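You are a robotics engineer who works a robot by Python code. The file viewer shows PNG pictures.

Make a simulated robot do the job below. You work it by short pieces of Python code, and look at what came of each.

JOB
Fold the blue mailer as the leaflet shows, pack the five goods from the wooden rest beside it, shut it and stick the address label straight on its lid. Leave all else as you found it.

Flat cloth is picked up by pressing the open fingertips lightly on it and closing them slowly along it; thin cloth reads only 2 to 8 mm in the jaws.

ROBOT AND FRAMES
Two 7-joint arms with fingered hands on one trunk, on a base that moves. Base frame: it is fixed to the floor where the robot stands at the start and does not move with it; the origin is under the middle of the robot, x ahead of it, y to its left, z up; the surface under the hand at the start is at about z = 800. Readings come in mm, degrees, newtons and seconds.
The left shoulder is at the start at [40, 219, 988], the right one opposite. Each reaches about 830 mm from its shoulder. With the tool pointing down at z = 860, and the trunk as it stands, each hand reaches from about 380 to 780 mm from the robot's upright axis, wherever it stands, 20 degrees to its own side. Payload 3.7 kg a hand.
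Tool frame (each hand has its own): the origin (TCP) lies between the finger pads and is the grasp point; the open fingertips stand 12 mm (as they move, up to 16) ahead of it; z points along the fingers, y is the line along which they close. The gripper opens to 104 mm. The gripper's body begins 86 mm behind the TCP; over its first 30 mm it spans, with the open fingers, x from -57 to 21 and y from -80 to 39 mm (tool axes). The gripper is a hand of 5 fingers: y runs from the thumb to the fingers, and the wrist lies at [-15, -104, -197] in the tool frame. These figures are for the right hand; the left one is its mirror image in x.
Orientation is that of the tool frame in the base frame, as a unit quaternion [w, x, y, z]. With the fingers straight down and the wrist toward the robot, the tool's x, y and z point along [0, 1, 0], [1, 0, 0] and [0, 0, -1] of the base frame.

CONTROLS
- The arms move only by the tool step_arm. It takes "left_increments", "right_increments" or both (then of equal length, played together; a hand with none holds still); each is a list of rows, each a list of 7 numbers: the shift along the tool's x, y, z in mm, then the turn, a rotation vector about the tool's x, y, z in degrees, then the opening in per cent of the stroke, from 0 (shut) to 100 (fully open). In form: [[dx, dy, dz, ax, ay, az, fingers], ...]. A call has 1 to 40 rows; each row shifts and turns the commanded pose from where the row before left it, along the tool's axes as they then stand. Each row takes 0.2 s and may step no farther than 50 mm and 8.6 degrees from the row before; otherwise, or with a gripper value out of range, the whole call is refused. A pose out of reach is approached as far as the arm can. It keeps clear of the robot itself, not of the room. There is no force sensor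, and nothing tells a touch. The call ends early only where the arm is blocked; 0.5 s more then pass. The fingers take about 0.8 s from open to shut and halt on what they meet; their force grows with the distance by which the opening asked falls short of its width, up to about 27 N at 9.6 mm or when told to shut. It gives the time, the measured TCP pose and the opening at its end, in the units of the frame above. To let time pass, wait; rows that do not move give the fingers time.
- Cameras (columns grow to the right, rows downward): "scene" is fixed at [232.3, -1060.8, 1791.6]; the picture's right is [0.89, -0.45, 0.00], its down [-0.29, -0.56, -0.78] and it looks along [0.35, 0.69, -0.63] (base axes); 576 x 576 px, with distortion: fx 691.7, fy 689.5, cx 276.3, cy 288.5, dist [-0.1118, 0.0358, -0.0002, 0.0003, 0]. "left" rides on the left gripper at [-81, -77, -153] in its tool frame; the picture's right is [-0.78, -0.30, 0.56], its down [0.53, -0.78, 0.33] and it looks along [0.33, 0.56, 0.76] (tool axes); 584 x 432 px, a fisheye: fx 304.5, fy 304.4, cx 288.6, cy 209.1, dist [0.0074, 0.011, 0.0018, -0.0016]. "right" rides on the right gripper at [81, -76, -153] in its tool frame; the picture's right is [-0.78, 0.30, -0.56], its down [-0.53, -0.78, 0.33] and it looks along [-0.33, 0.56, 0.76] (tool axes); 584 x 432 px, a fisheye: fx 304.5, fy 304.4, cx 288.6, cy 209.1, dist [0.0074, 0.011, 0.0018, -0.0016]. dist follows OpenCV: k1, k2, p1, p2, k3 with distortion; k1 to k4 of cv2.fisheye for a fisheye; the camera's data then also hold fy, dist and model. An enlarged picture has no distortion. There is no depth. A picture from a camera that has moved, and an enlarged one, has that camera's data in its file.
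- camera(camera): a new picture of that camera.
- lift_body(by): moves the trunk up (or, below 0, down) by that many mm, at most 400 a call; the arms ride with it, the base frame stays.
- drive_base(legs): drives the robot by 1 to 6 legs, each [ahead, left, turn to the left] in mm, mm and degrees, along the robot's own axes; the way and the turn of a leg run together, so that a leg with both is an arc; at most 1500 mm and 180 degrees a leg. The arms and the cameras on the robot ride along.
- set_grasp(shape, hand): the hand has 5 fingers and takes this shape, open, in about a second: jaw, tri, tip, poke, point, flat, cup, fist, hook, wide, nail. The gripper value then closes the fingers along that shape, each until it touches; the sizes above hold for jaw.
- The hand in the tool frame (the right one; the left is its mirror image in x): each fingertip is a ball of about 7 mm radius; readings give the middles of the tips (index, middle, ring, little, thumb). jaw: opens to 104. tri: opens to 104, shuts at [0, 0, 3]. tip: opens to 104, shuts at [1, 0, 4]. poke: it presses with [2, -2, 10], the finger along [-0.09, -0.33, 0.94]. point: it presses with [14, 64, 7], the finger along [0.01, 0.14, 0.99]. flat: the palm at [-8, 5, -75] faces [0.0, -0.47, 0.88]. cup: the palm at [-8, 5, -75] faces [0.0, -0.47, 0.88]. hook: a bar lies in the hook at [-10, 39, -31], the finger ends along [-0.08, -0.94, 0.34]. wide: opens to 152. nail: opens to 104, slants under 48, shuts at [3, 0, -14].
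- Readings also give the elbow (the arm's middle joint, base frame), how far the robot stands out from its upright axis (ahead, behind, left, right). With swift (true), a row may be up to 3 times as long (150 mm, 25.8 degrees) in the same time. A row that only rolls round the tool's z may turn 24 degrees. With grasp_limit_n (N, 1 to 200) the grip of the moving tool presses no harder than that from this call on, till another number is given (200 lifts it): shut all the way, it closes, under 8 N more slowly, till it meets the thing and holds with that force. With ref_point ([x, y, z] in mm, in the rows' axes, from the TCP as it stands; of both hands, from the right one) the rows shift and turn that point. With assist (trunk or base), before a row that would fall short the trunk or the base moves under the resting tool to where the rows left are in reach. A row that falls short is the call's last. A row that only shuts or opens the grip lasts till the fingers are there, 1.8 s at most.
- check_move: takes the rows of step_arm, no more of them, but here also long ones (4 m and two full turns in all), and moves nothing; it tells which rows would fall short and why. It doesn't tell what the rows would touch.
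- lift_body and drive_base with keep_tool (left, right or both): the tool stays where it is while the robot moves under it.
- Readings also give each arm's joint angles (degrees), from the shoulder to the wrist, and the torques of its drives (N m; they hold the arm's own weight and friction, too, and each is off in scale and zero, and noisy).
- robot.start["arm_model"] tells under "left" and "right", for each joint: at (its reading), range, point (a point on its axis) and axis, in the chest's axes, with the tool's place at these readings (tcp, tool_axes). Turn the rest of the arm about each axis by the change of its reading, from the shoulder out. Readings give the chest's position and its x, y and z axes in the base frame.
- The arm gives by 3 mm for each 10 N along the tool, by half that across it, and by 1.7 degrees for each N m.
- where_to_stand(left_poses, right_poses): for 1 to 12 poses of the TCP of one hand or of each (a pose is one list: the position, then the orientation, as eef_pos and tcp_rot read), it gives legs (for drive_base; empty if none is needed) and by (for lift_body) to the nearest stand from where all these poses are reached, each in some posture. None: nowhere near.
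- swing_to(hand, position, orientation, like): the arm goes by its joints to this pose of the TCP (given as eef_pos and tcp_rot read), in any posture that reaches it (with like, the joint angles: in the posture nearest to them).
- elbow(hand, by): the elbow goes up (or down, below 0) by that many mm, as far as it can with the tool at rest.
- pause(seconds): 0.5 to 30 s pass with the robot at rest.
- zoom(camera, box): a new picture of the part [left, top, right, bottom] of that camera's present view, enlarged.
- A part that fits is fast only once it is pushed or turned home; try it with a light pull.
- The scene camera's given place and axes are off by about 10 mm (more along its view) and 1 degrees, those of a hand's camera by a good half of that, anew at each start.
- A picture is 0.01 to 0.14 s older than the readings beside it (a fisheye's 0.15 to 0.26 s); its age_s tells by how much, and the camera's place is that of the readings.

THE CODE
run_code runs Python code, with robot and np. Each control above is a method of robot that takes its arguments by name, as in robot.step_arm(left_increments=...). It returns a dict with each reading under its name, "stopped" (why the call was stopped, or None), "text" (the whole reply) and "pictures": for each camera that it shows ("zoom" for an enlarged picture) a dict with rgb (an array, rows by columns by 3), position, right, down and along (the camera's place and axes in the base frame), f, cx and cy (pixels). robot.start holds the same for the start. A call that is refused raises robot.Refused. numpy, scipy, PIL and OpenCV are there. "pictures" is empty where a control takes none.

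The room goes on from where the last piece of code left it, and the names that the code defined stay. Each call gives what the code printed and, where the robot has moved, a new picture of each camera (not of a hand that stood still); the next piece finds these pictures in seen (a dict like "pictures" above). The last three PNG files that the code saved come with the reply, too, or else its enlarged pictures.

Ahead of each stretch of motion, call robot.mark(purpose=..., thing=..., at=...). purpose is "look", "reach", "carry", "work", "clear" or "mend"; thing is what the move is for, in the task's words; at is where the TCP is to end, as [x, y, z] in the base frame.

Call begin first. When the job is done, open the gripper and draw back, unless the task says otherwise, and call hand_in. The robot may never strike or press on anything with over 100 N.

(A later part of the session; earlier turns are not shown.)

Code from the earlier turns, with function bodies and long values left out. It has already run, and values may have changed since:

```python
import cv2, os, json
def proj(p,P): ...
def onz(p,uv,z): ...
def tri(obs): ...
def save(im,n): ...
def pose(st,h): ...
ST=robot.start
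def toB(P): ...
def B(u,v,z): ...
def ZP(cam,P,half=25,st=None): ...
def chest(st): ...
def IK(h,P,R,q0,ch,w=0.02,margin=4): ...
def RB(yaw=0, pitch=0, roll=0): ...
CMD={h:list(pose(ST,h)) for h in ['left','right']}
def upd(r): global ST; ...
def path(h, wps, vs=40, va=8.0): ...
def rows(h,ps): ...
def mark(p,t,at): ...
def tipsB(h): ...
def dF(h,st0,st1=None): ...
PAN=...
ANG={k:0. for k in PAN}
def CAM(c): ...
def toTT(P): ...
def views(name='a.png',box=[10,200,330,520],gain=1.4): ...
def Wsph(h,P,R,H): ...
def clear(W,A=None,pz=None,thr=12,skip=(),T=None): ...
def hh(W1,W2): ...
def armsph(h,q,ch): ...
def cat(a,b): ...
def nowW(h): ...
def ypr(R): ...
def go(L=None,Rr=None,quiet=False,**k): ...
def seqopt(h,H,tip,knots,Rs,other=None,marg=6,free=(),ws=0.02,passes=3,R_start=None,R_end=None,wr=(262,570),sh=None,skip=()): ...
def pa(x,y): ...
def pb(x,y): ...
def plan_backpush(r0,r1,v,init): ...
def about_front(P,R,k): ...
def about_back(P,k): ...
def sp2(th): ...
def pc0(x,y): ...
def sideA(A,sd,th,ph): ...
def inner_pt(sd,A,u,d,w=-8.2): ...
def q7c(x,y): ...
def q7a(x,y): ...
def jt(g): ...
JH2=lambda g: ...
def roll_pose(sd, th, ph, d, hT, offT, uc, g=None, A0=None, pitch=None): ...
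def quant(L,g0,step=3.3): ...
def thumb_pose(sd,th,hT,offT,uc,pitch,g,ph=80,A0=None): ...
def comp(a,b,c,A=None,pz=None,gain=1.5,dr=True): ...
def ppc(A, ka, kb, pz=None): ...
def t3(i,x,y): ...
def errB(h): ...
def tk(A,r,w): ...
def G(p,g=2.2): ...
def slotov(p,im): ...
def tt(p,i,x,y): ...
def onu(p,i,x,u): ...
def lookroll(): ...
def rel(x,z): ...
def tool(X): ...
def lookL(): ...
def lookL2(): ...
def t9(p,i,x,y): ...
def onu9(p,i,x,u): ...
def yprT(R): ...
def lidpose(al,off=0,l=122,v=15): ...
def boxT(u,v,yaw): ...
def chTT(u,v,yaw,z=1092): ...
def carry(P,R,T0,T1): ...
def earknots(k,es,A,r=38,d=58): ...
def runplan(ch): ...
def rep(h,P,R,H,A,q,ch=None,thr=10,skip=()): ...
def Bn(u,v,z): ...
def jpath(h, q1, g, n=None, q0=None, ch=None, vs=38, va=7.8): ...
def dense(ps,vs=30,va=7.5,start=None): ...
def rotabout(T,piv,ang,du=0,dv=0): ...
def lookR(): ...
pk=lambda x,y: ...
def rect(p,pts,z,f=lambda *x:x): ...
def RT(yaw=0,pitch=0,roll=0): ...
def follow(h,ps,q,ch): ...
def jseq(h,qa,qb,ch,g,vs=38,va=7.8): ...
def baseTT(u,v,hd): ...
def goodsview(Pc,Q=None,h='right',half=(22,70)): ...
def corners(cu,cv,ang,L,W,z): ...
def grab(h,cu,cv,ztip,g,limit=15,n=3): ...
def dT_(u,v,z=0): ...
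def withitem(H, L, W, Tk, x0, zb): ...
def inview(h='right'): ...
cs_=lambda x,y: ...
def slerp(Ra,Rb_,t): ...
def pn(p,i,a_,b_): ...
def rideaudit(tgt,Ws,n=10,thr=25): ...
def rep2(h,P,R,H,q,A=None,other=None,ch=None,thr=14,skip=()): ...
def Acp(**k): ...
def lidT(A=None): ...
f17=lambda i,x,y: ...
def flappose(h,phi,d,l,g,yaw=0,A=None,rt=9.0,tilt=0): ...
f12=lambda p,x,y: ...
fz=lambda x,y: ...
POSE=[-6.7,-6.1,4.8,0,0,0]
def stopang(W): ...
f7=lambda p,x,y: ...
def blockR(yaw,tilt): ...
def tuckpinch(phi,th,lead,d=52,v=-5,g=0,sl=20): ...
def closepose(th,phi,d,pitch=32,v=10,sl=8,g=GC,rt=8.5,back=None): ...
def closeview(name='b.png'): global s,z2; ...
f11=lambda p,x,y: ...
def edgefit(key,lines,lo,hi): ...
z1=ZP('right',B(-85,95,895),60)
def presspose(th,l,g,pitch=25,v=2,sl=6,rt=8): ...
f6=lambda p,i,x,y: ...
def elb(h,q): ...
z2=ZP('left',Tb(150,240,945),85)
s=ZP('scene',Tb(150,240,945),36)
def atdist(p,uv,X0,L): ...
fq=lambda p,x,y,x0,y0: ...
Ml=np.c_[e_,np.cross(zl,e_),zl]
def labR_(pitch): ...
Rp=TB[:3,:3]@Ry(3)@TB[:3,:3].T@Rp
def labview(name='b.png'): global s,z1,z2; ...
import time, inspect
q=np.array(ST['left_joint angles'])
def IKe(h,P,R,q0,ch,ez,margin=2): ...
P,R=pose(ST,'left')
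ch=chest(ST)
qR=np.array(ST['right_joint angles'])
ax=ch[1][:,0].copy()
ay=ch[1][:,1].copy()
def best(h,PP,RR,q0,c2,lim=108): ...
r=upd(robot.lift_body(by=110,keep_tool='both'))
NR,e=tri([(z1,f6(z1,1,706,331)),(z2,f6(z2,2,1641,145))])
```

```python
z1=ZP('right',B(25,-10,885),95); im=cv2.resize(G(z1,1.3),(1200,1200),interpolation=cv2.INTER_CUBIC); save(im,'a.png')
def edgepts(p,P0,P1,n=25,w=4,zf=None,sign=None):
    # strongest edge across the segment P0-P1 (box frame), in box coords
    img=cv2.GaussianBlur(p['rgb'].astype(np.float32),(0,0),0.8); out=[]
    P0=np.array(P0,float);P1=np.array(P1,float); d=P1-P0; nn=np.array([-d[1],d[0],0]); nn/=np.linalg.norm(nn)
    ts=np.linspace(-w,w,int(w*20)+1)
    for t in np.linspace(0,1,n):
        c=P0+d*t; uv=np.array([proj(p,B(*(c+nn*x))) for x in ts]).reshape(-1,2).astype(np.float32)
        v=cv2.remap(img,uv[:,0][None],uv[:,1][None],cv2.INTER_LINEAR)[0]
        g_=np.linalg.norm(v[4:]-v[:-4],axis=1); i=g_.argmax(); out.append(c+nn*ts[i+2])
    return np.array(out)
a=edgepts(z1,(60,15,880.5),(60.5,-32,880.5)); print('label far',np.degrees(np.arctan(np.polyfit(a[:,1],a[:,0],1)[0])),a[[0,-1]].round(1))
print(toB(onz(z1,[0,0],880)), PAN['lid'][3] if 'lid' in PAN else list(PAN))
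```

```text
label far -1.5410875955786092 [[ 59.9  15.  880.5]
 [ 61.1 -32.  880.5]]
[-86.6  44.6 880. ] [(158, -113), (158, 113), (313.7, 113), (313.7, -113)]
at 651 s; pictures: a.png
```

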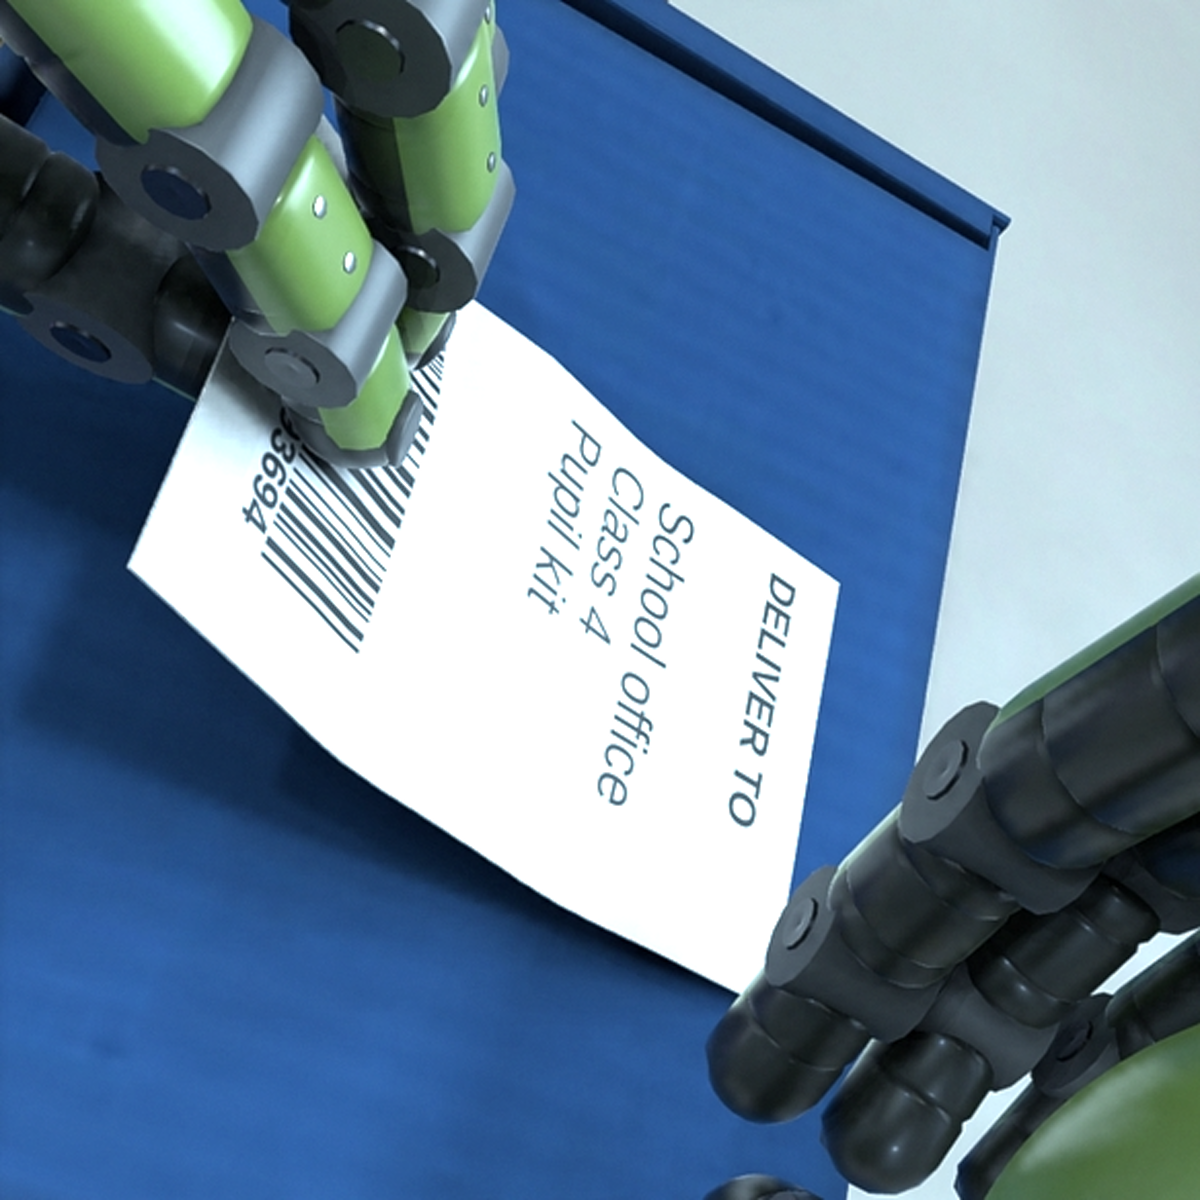

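```python
a=edgepts(z1,(81,100,881),(81,-10,881),w=5); print('hinge',np.degrees(np.arctan(np.polyfit(a[:,1],a[:,0],1)[0])),a[[0,-1]].round(1))
```

```text
hinge -1.4786239780885468 [[ 79.4 100.  881. ]
 [ 84.9 -10.  881. ]]
at 651 s; pictures: none, as the robot has not moved
```

```python
for h in('left','right'): print(h,toB(CMD[h][0]).round(1))
LL=path('left',[(B(-37,-16.5,909),labR_(57.5),0,2),(B(-39.5,-16.5,899),labR_(55),0,2)])
RR_=path('right',[(B(39,-45,922),Rp,5,2),(B(36,-19.6,903),Rp,5,2)])
ch=chest(ST); qL=np.array(ST['left_joint angles']); qR=np.array(ST['right_joint angles'])
for (Pl,Rl,gl),(Pr,Rr_,gr) in list(zip(LL,RR_))+[(LL[-1],(B(36,-19.6,889),Rp,5))]:
    qL,e1=IK('left',Pl,Rl,qL,ch); qR,e2=IK('right',Pr,Rr_,qR,ch)
    W1=cat(Wsph('left',Pl,Rl,JH2(gl)),armsph('left',qL,ch)); W2=cat(Wsph('right',Pr,Rr_,JH2(gr)),armsph('right',qR,ch))
    print(qL.round(0),hh(W1,W2),clear(W1,thr=12),clear(W2,thr=12))
print(robot.check_move(left_increments=rows('left',LL),right_increments=rows('right',RR_))['text'])
```

```text
left [-32.4 -15.7 921.6]
right [ 42. -95. 935.]
[  36.   21.  -92.  110.  -60. -100.   87.] (59.1, 'indexT', 'index3') [] []
[ 36.  21. -91. 110. -59. -99.  87.] (52.0, 'indexT', 'indexT') [] []
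[ 35.  21. -91. 110. -58. -99.  87.] (50.4, 'indexT', 'indexT') [('lid', 'thumbT', 11.3)] []
[ 35.  21. -91. 110. -57. -99.  88.] (49.2, 'middleT', 'index3') [('front', 'thumb1', 11.2), ('lid', 'thumbT', 6.4)] [('lid', 'middleT', 10.8)]
[ 35.  21. -91. 110. -57. -99.  88.] (50.0, 'middleT', 'index2') [('front', 'thumb1', 11.2), ('lid', 'thumbT', 6.4)] [('back', 'ringT', 7.2), ('lid', 'middleT', -3.2)]
every row is in reach
left fingertips at the last pose, as now bent (base frame): [[444.0, -28.0, 901.0], [445.0, -12.0, 901.0], [442.0, 5.0, 903.0], [433.0, 21.0, 911.0], [437.0, -22.0, 893.0]]
right fingertips at the last pose, as now bent (base frame): [[511.0, -13.0, 898.0], [528.0, -15.0, 897.0], [545.0, -18.0, 900.0], [561.0, -19.0, 911.0], [514.0, -33.0, 899.0]]
at 651 s; pictures: scene
```

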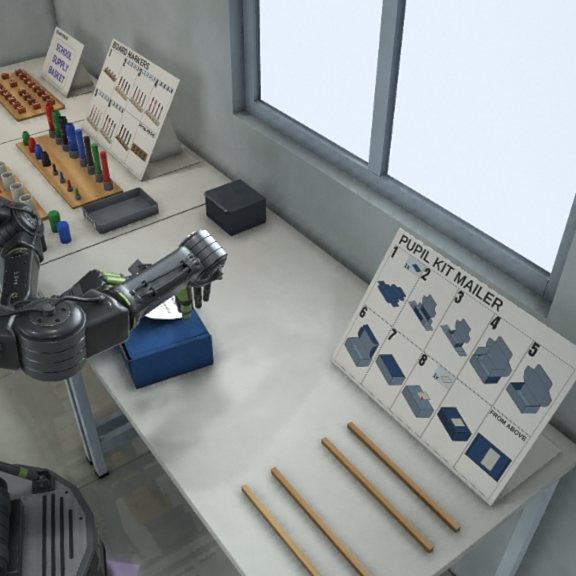

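```python
mark('carry','address label',LL[-1][0])
go(L=LL,Rr=RR_)
for h in('left','right'): print(tipsB(h).round(1))
print(ST['left_elbow'])
labview()
```

```text
left B [-39.1 -18.  897.1] err [ 0.4 -1.5 -1.9] rot [ 0.1 -0.   0.2] gap 1.2 q [34, 20, -91, 109, -58, -99, 88]
right B [ 37.2 -18.2 900.3] err [ 1.2  1.4 -2.7] rot [-0.1  0.2  0.1] gap 5.5 q [80, 10, -93, 60, 115, -58, -52]
[[-33.8 -24.5 899.2]
 [-33.   -8.3 899.3]
 [-37.    8.1 900.8]
 [-45.8  24.6 909.3]
 [-40.4 -18.3 891.3]]
[[ 32.5  -8.3 896.1]
 [ 49.9 -10.  895.2]
 [ 66.4 -13.8 898.7]
 [ 81.3 -14.  909.2]
 [ 35.5 -28.9 897.2]]
[272.8, 296.1, 952.3]
at 653 s; pictures: scene, right, left, b.png
```

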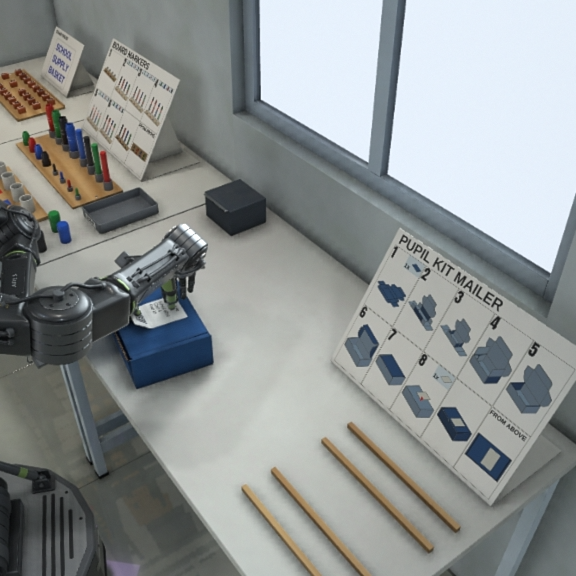

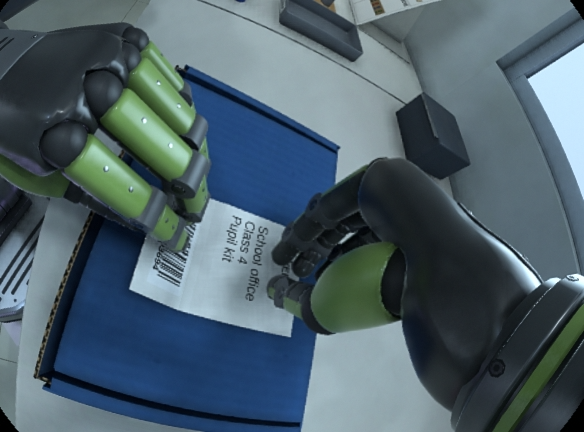

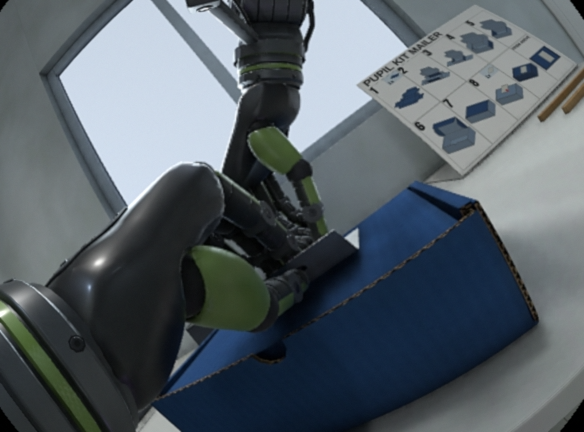

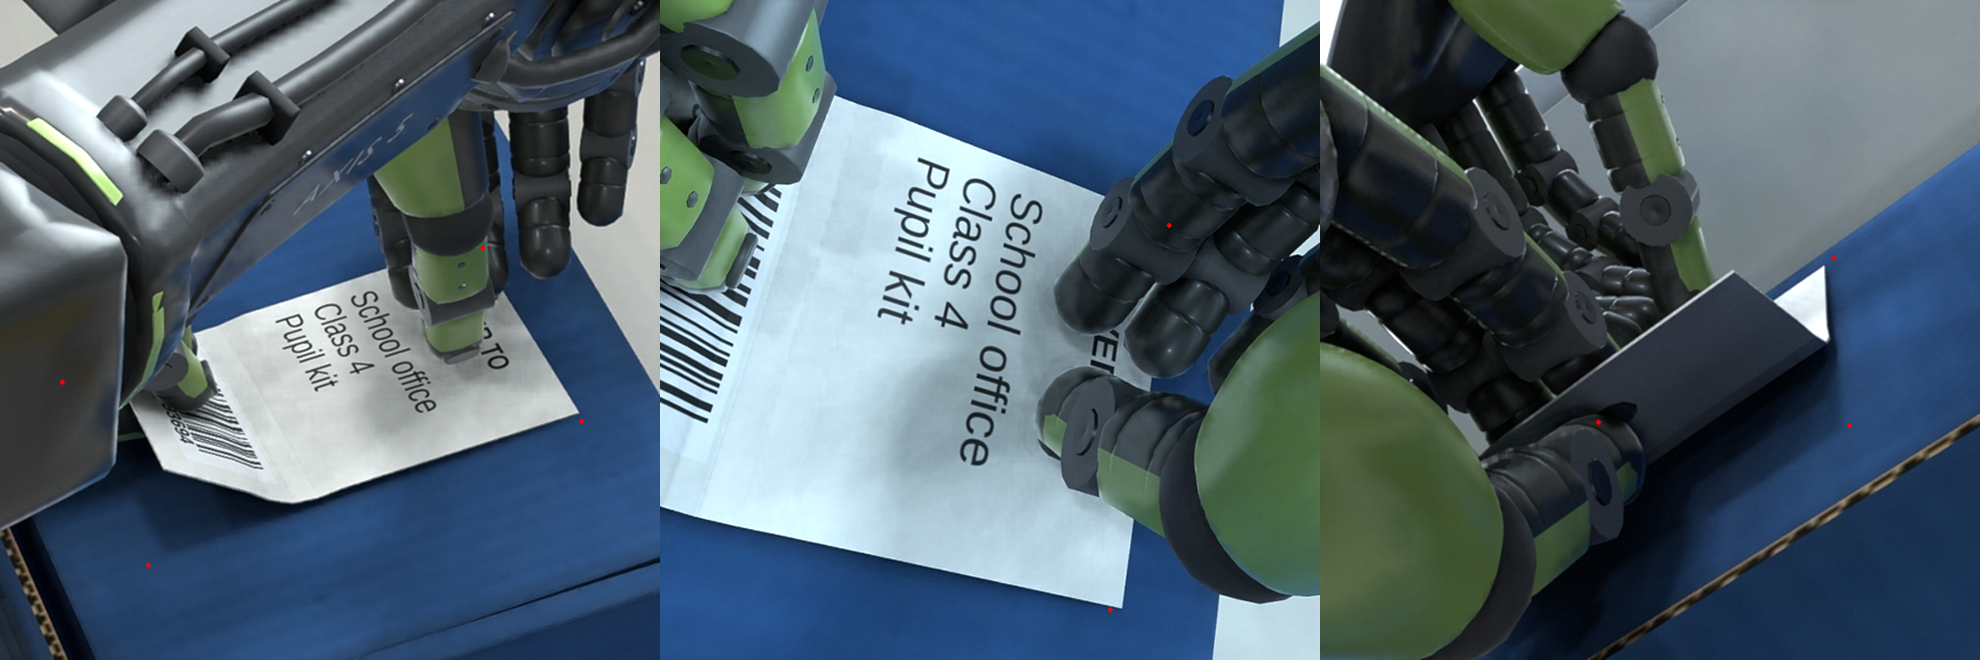

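```python
def lz(u): return 880.2+(u-57.3)*(3.6/114.5)
def line(p,u0,v0,u1,v1,w=4,dz=0.3,n=21):
    a=edgepts(p,(u0,v0,lz(u0)+dz),(u1,v1,lz(u1)+dz),n=n,w=w)
    al=abs(u1-u0)>abs(v1-v0); x,y=(a[:,0],a[:,1]) if al else (a[:,1],-a[:,0])
    from scipy.stats import theilslopes
    k,b_,*_=theilslopes(y,x); res=y-(k*x+np.median(y-k*x))
    return 'yaw %.2f  mid %.1f  rms %.2f'%(np.degrees(np.arctan(k)),(1 if al else -1)*(k*x.mean()+np.median(y-k*x)),np.median(abs(res)))
pr=ZP('right',B(15,-55,880),120); ps_=ZP('scene',B(10,-50,880),42)
for nm,p in(('right',pr),('scene',ps_)):
    print(nm,'label right',line(p,-12,-56,54,-56))
    print(nm,'lid right  ',line(p,-60,-113,70,-113,w=5))
    print(nm,'hinge      ',line(p,81,-105,81,-60,w=6))
    print(nm,'label far  ',line(p,59,-54,59,-44))
print('scene label left',line(ps_,-10,20,20,20)); print('right label left',line(pr,-10,20,35,20))
save(np.hstack([cv2.resize(G(pr,1.3),(900,900)),cv2.resize(G(ps_,1.2),(900,900))]),'a.png')
```

```text
right label right yaw 1.16  mid -57.8  rms 0.03
right lid right   yaw -0.26  mid -114.9  rms 0.03
right hinge       yaw 0.00  mid 79.9  rms 0.10
right label far   yaw 1.91  mid 59.4  rms 0.08
scene label right yaw -0.87  mid -54.2  rms 0.05
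scene lid right   yaw -1.76  mid -114.2  rms 0.10
scene hinge       yaw 0.00  mid 78.6  rms 0.60
scene label far   yaw 1.21  mid 57.6  rms 0.03
scene label left yaw 0.00  mid 22.0  rms 0.10
right label left yaw 1.10  mid 18.9  rms 0.05
at 653 s; pictures: a.png
```

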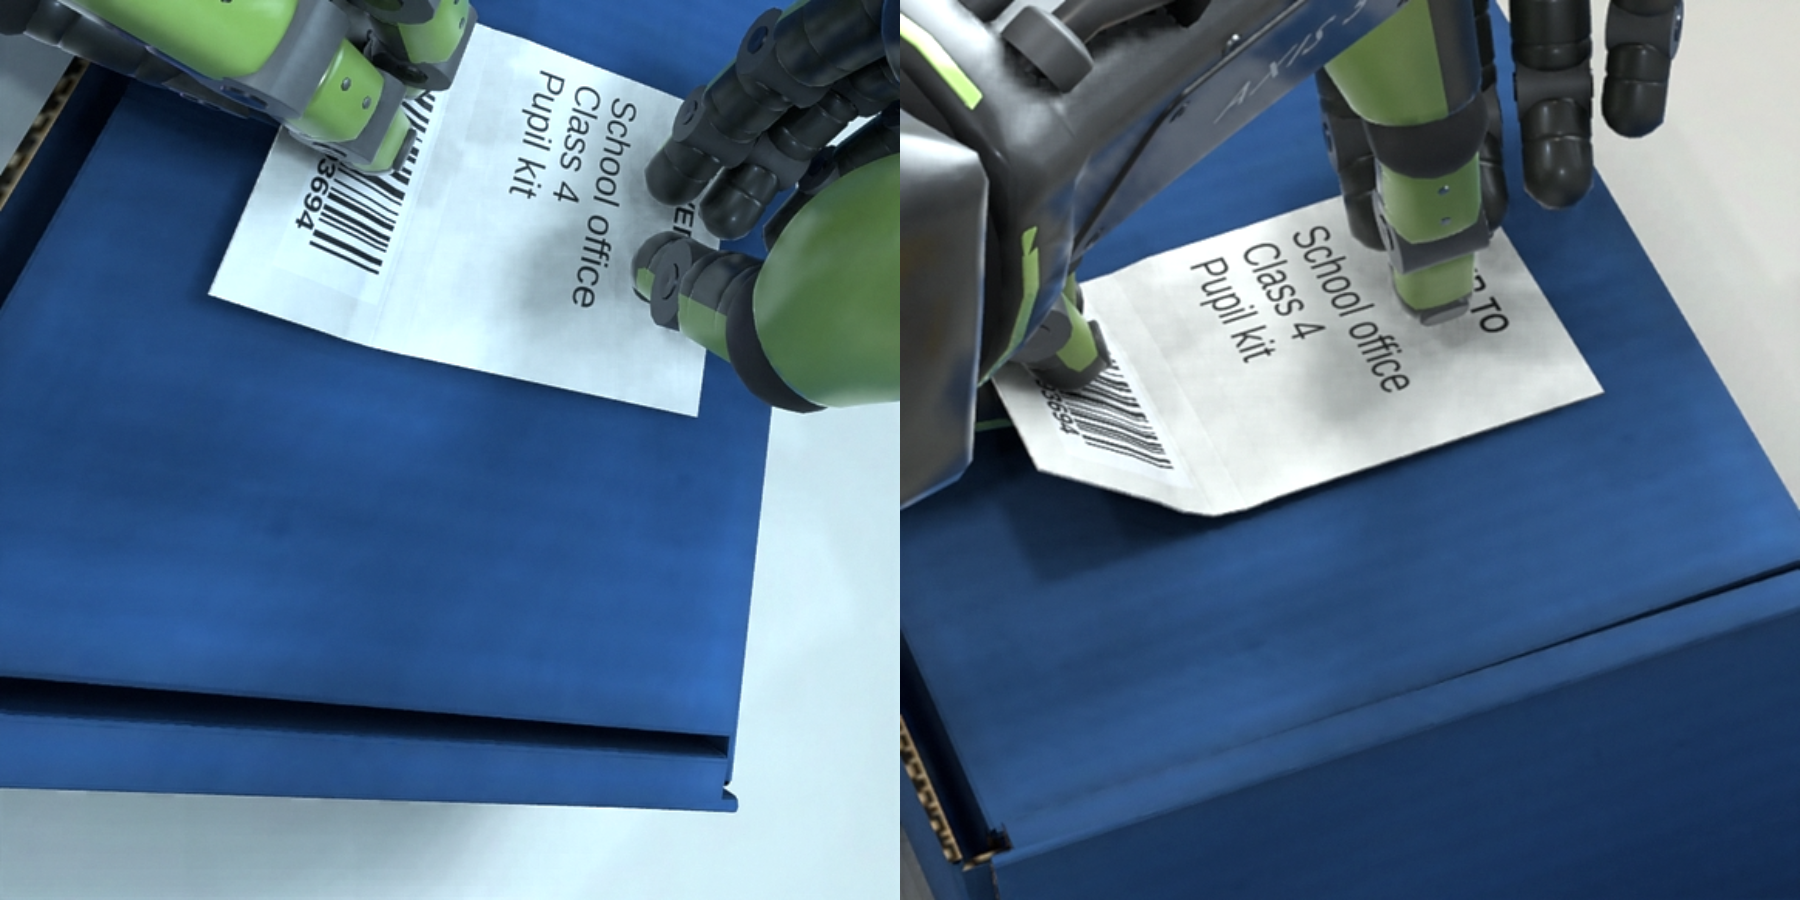

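```python
st0=ST
mark('work','address label',B(36,-19.6,889))
go(Rr=path('right',[(B(36,-19.6,894),Rp,5,1),(B(36,-19.6,887),Rp,5,2),(None,None,None,1)]))
print(dF('right',st0)); print(tipsB('right').round(1))
labview()
```

```text
right B [ 38.8 -16.8 892.6] err [2.8 2.8 5.6] rot [-0.1 -0.1  0. ] gap 5.8 q [79, 10, -93, 59, 114, -57, -53]
[  0.7   2.2 -11.5]
[[ 34.3  -6.9 888.4]
 [ 50.4  -9.6 889.1]
 [ 68.1 -12.4 891.2]
 [ 82.9 -12.6 901.8]
 [ 37.2 -27.5 889.5]]
at 654 s; pictures: scene, right, b.png
```

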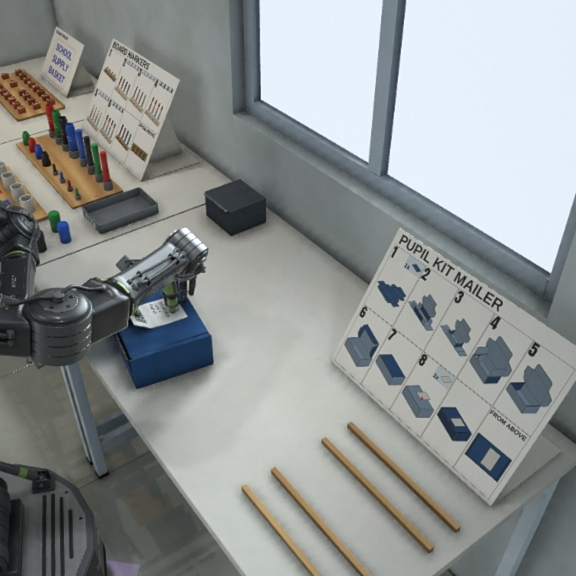

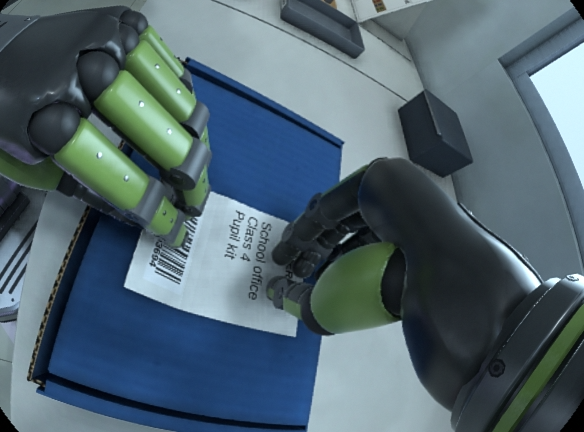

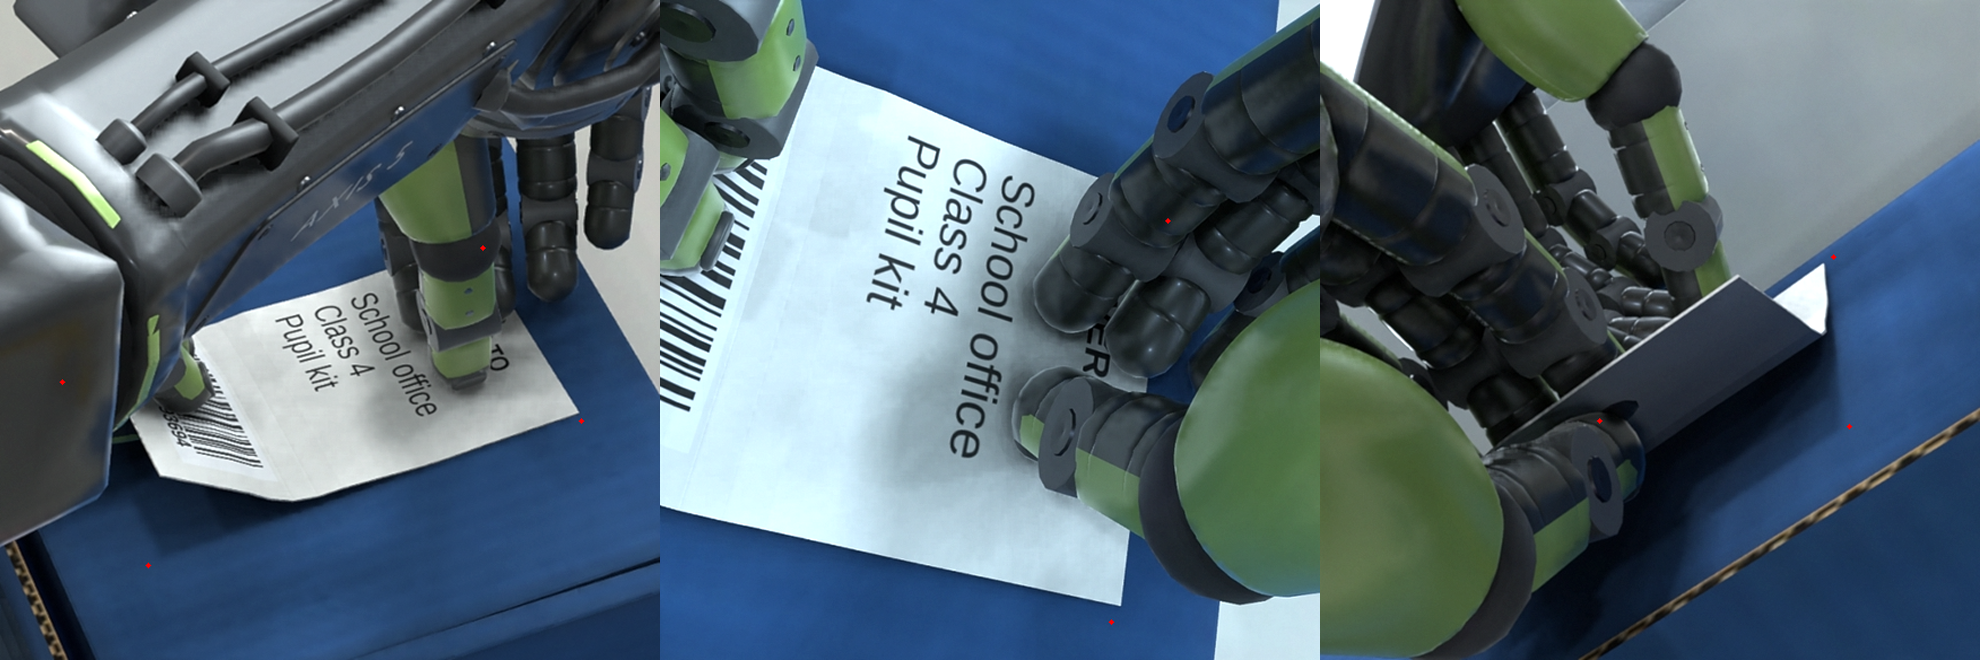

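```python
def labRy(yaw,pitch): return RB(yaw,pitch,0)@Ml.T
wl=[(B(-39,-16.5,902),labR_(55),10,2),(B(-56,-16,902),labRy(-2,55),10,2),(B(-74,-8,906),labRy(-9,54),12,2),(B(-88,25,928),labRy(-24,50),30,2),(B(-85,90,970),labRy(-42,44),65,3),(B(-75,160,1000),labRy(-52,40),100,3)]
LL=path('left',wl)
ch=chest(ST); qL=np.array(ST['left_joint angles']); W2=cat(nowW('right'),armsph('right',np.array(ST['right_joint angles']),ch))
for Pl,Rl,gl in LL:
    qL,e1=IK('left',Pl,Rl,qL,ch); W1=cat(Wsph('left',Pl,Rl,JH2(gl)),armsph('left',qL,ch))
    print(round(e1),qL.round(0),toTT(elb('left',qL)).round(0),hh(W1,W2),clear(W1,thr=20))
print(robot.check_move(left_increments=rows('left',LL))['text'])
```

```text
0 [ 35.  21. -90. 109. -57. -98.  88.] [-208.  351.  954.] (50.7, 'middleT', 'index2') [('front', 'thumb1', 11.2), ('lid', 'thumbT', 5.5), ('tuck', 'thumb1', 13.0)]
0 [ 35.  21. -90. 110. -57. -99.  87.] [-207.  351.  954.] (48.8, 'middleT', 'index2') [('front', 'thumb1', 11.2), ('lid', 'thumbT', 4.5), ('tuck', 'thumb1', 12.8)]
0 [ 34.  21. -91. 111. -58. -99.  87.] [-209.  354.  953.] (57.0, 'middleT', 'index2') [('front', 'thumb1', 8.5), ('lid', 'thumbT', 4.8), ('tuck', 'thumb1', 10.0)]
0 [ 34.  22. -92. 112. -59. -99.  87.] [-210.  357.  952.] (65.3, 'middleT', 'index2') [('front', 'thumb1', 5.8), ('lid', 'thumbT', 5.1), ('tuck', 'thumb2', 9.3)]
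0 [ 34.  25. -94. 116. -59. -97.  87.] [-207.  372.  957.] (73.1, 'middleT', 'index2') [('front', 'thumb2', 6.7), ('lid', 'thumbT', 6.9), ('tuck', 'thumbT', 9.4)]
0 [ 34.  28. -95. 119. -59. -94.  88.] [-203.  387.  963.] (81.1, 'ringT', 'index2') [('front', 'thumbT', 7.4), ('lid', 'thumbT', 8.8), ('tuck', 'thumbT', 8.8)]
0 [ 37.  36. -97. 127. -57. -87.  89.] [-190.  428.  989.] (83.2, 'ringT', 'index1') [('front', 'thumbT', 11.1), ('lid', 'thumbT', 17.7), ('tuck', 'thumbT', 17.7)]
0 [ 40.  46. -99. 133. -54. -78.  92.] [-183.  469. 1021.] (86.8, 'ringT', 'index1') []
0 [ 44.  56. -99. 138. -51. -68.  95.] [-183.  510. 1062.] (85.4, 'ringT', 'palm') []
3 [  50.   66. -101.  140.  -51.  -55.  101.] [-193.  548. 1106.] (87.2, 'middleT', 'palm') []
6 [  56.   76. -102.  140.  -53.  -39.  109.] [-214.  579. 1147.] (94.0, 'middleT', 'palm') []
3 [  60.   83. -101.  140.  -56.  -29.  115.] [-239.  601. 1173.] (104.3, 'middleT', 'palm') []
0 [ 63.  90. -99. 139. -63. -18. 126.] [-266.  616. 1192.] (118.1, 'middleT', 'palm') []
0 [ 62.  95. -93. 136. -97. -10. 163.] [-287.  626. 1207.] (134.1, 'middleT', 'palm') []
every row is in reach
left fingertips at the last pose, as now bent (base frame): [[404.0, 147.0, 1000.0], [417.0, 156.0, 1000.0], [429.0, 169.0, 1003.0], [438.0, 183.0, 1014.0], [404.0, 158.0, 994.0]]
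at 654 s; pictures: scene
```

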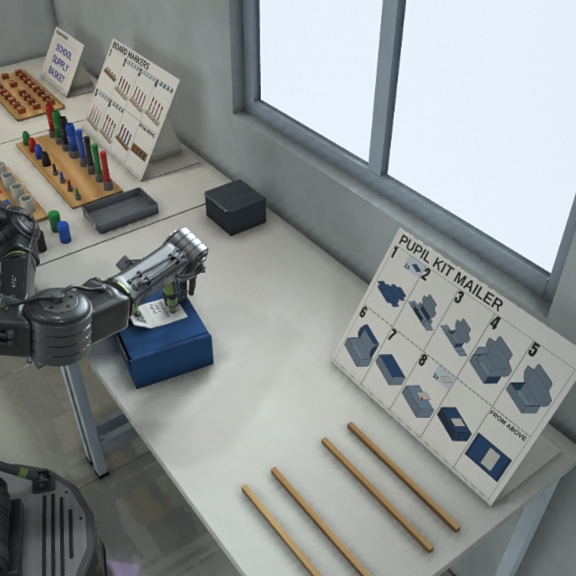

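```python
mark('clear','address label',LL[5][0])
go(L=LL[:6])
print(ST['left_elbow'],tipsB('left').round(1))
labview()
```

```text
left B [-74.   -8.8 906. ] err [ 0.  -0.8  0. ] rot [0.1 0.  0.3] gap 10.5 q [35, 27, -95, 119, -59, -95, 88]
[271.0, 331.7, 960.8] [[-67.  -16.6 912.8]
 [-64.6  -0.6 911.9]
 [-65.2  16.3 915.3]
 [-70.9  33.6 923.9]
 [-78.6  -8.6 895.8]]
at 656 s; pictures: scene, left, b.png
```

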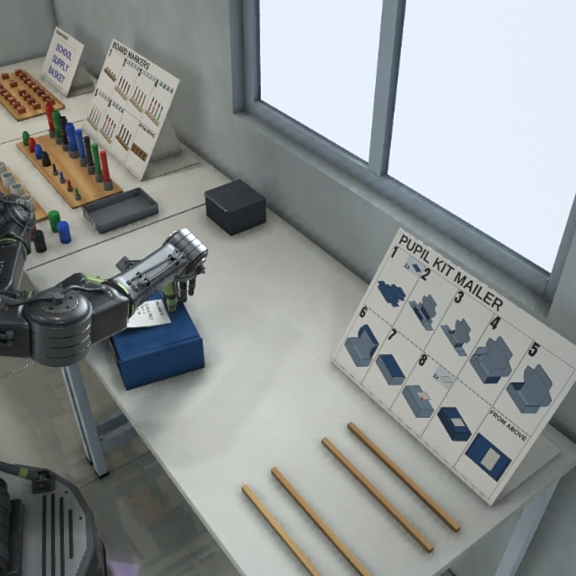

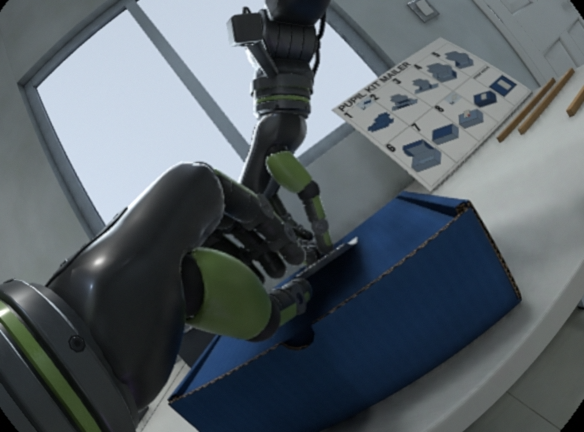

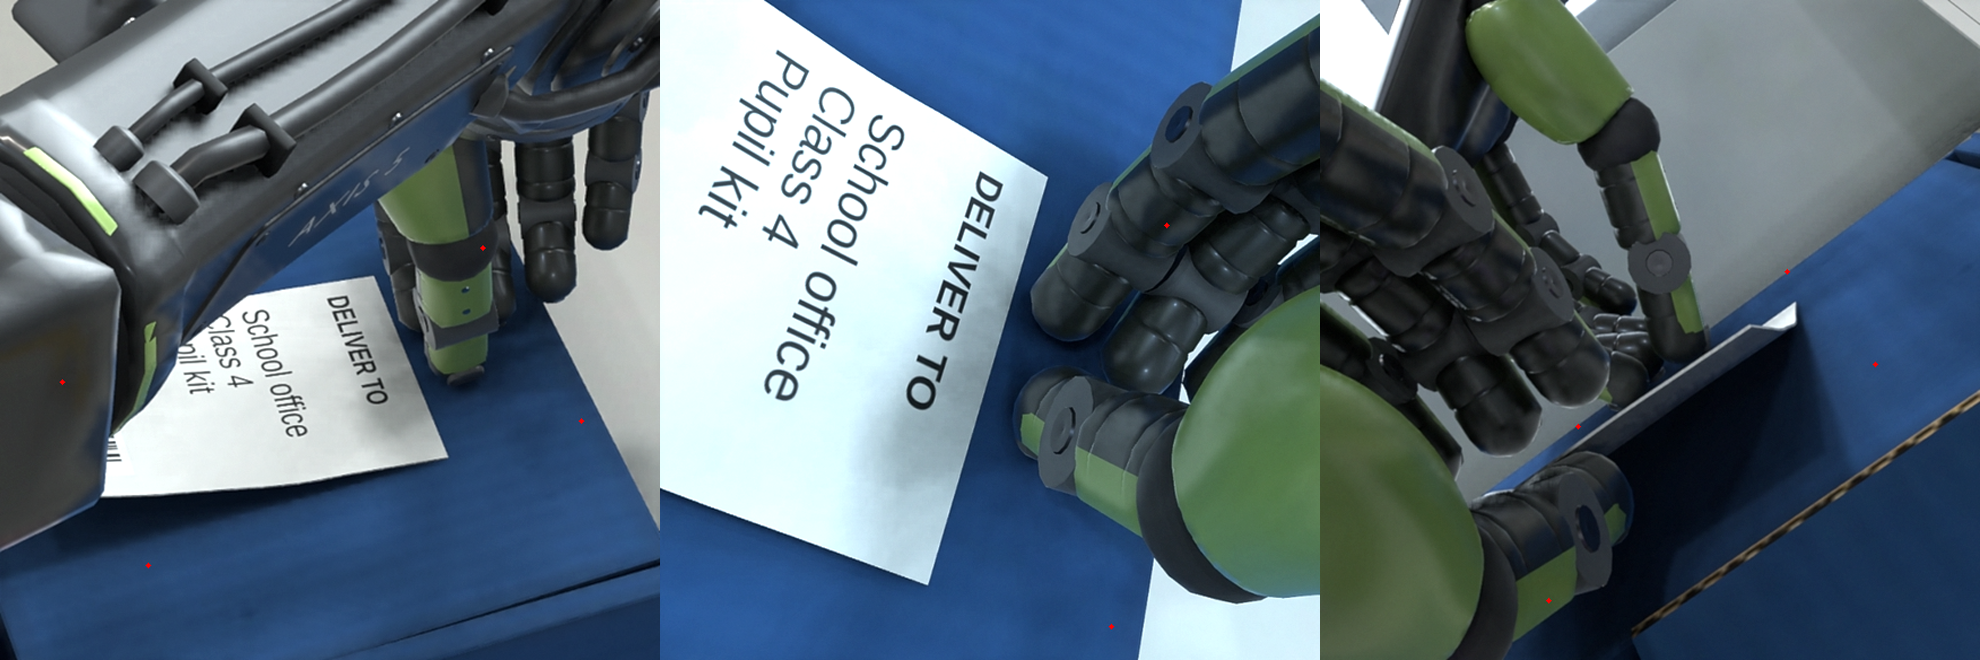

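```python
print(ST['text'])
print(ANG,POSE)
a,b,c=views()
pl=ZP('left',B(-70,-12,895),45); save(cv2.resize(G(pl,1.9),(1200,1200),interpolation=cv2.INTER_CUBIC),'b.png')
```

```text
t: 656.3
left_eef_pos: [405.2, -12.7, 906.0]
left_tcp_rot: [0.337, 0.706, 0.544, 0.304]
left_finger_gap: 10.5
left_shape: jaw
left_fingertips: [[-5.7, 10.8, 2.6], [10.4, 8.6, 2.9], [27.0, 8.1, -1.8], [43.2, 8.8, -13.7], [-1.4, -10.9, 2.3]]
left_joint angles: [34.6, 27.0, -95.4, 118.9, -58.7, -95.2, 87.5]
left_joint torques: [8.38, 0.81, 3.43, 5.04, -1.1, -0.22, -0.01]
left_elbow: [271.0, 331.7, 960.8]
right_eef_pos: [517.6, -21.8, 892.1]
right_tcp_rot: [-0.026, 0.093, 0.995, 0.0]
right_finger_gap: 5.2
right_shape: jaw
right_fingertips: [[6.5, 10.6, 4.0], [-10.4, 6.8, 3.0], [-28.1, 9.4, -0.1], [-42.2, 11.6, -11.4], [0.6, -10.3, 2.8]]
right_joint angles: [79.0, 9.6, -93.0, 58.5, 114.3, -57.2, -53.5]
right_joint torques: [15.89, 1.03, 2.9, 0.39, -0.41, 0.54, -0.21]
right_elbow: [277.0, -282.3, 1143.9]
left joints allow a turn about the tool's z of: [190.0, -90.0]
trunk travel left (down, up): [-440.0, 31.0]
robot x, y, heading: [-6.0, 40.8, -13.3]
stands out: [607.0, 315.0, 406.0, 321.0]
chest position: [-4.7, 41.5, 1201.8]
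chest axes: [[0.9734, -0.2291, -0.001], [0.2291, 0.9734, 0.0], [0.001, -0.0002, 1.0]]
{'floor': 0.0, 'front': np.float64(84.62716191510216), 'back': np.float64(91.21160168502048), 'eFL': 90, 'eFR': 90, 'eBL': 90, 'eBR': 90, 'lid': np.float64(90.62007713789673), 'fL': 91, 'fR': 93, 'tuck': 87, 'oL': 90, 'sL': 88, 'iL': 92, 'oR': 90, 'sR': 90, 'iR': 90} [0.0, 0.0, 0.0, 0, 0, 0]
at 656 s; pictures: a.png, b.png
```

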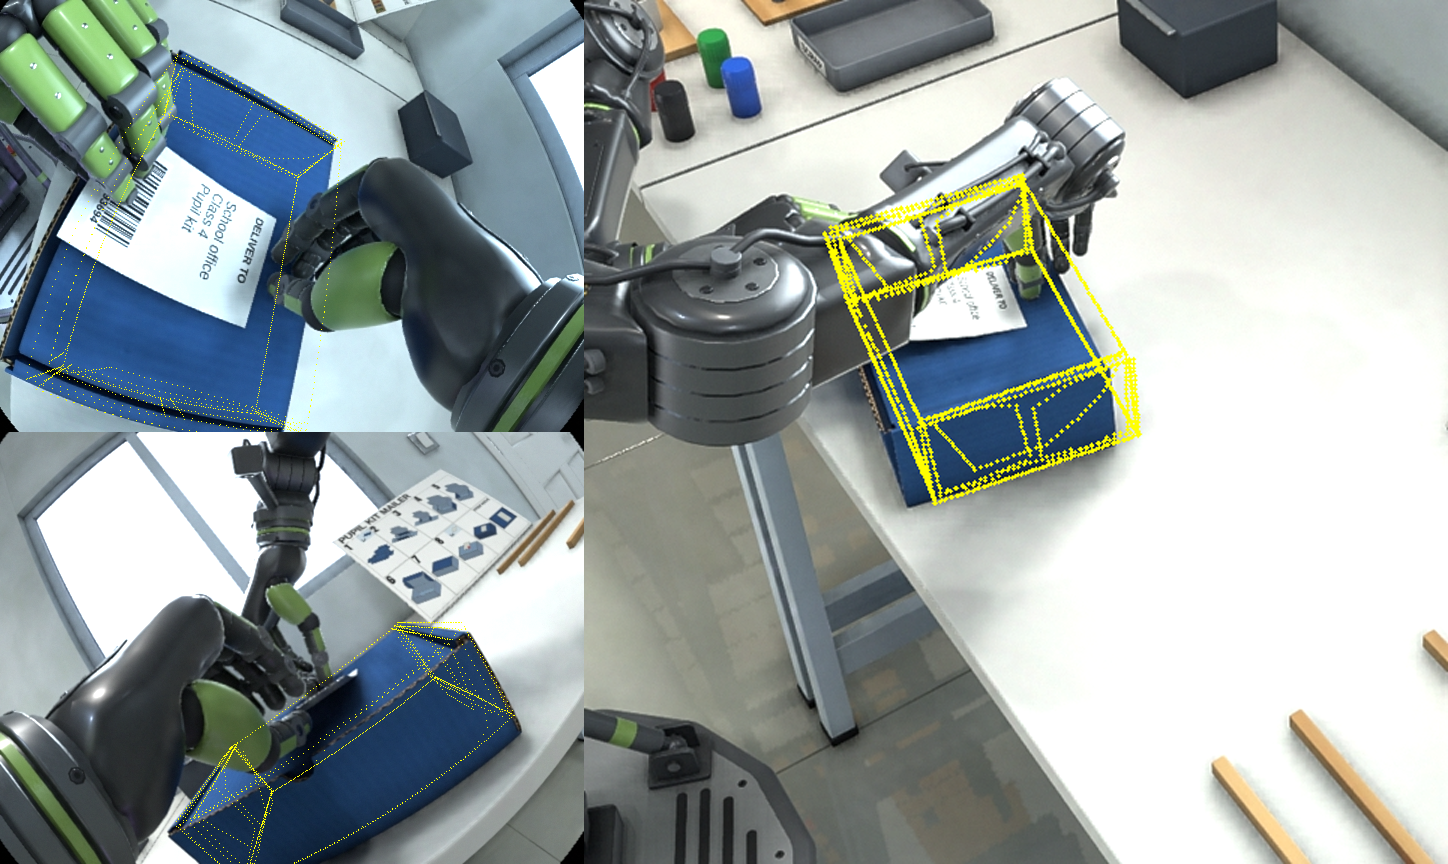

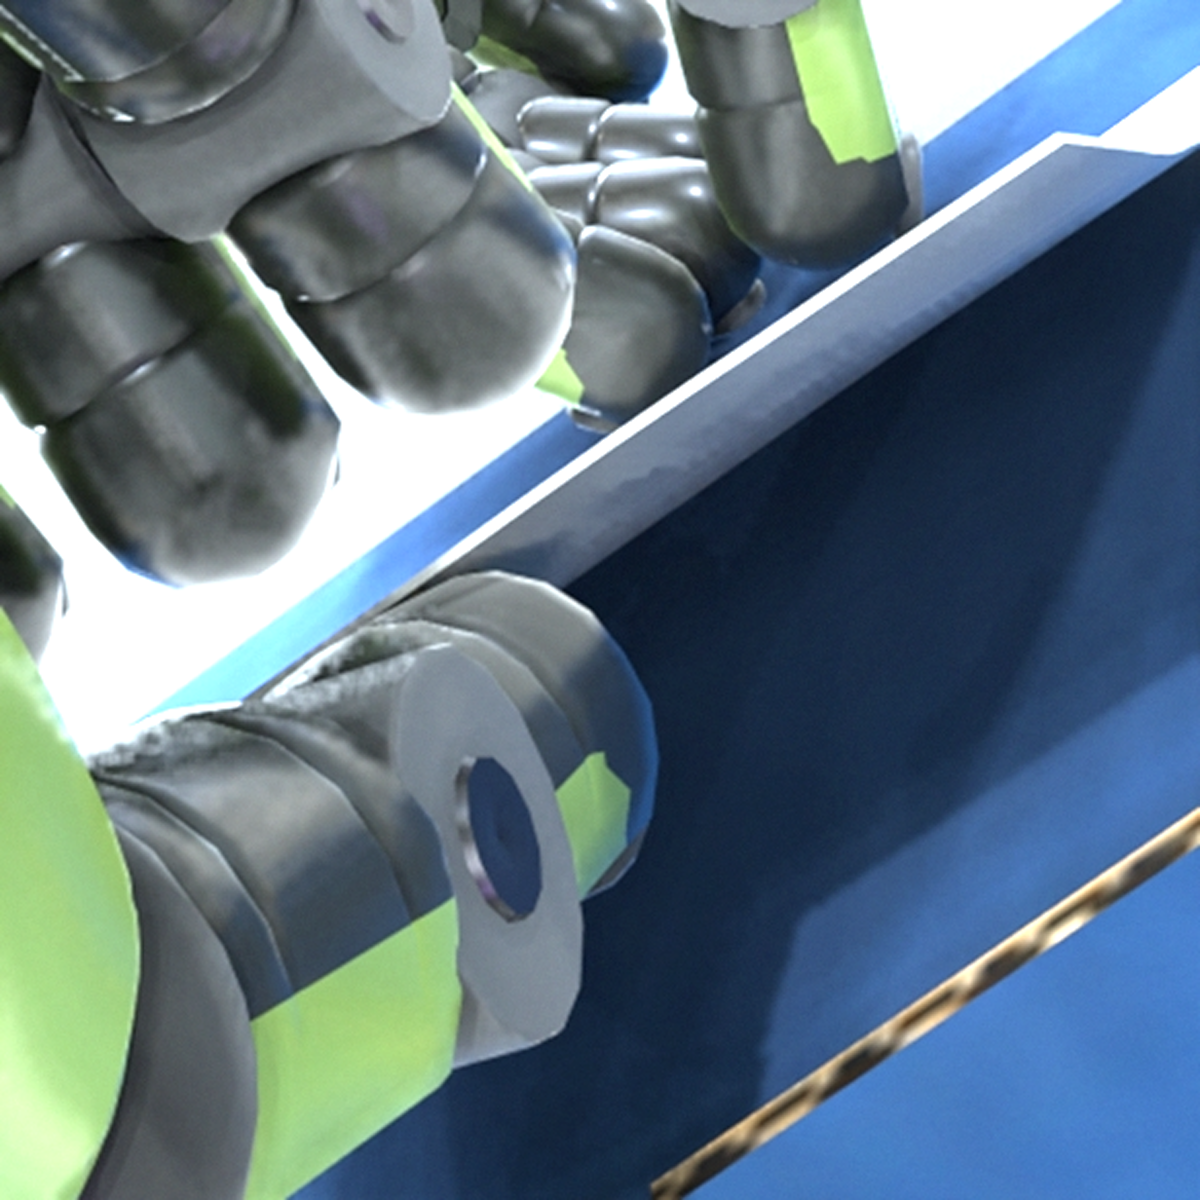

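```python
p1=ZP('right',B(-20,-30,880),165); p2=ZP('scene',B(-10,-40,860),62)
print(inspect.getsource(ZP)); print(p1['rgb'].shape,p2['rgb'].shape)
save(np.hstack([cv2.resize(G(p1,1.4),(900,900),interpolation=cv2.INTER_CUBIC),cv2.resize(G(p2,1.4),(900,900),interpolation=cv2.INTER_CUBIC)]),'a.png')
p3=CAM('right'); p4=CAM('left')
save(cv2.resize(G(p3,1.5),(1752,1296),interpolation=cv2.INTER_CUBIC),'b.png')
save(cv2.resize(G(p4,1.5),(1752,1296),interpolation=cv2.INTER_CUBIC),'c.png')
print({k:PAN[k][3] for k in ('floor','front','back','lid','oL','oR','sL','sR')})
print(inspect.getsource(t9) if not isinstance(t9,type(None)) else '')
```

```text
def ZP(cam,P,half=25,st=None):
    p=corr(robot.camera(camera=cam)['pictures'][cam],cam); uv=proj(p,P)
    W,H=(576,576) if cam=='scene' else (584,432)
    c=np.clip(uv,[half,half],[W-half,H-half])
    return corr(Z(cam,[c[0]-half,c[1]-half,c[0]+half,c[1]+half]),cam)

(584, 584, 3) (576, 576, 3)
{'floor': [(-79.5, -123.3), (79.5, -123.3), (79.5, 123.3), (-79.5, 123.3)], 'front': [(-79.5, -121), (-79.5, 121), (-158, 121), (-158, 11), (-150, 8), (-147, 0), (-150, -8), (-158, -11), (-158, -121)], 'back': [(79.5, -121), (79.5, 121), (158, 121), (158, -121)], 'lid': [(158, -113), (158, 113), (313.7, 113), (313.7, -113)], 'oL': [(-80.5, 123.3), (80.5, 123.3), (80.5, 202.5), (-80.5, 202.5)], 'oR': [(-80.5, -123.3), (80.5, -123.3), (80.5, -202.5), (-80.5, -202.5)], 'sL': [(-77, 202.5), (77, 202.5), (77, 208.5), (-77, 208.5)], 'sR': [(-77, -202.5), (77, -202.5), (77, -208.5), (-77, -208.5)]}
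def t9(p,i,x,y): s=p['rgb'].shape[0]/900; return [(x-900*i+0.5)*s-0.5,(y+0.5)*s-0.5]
at 656 s; pictures: a.png, b.png, c.png
```

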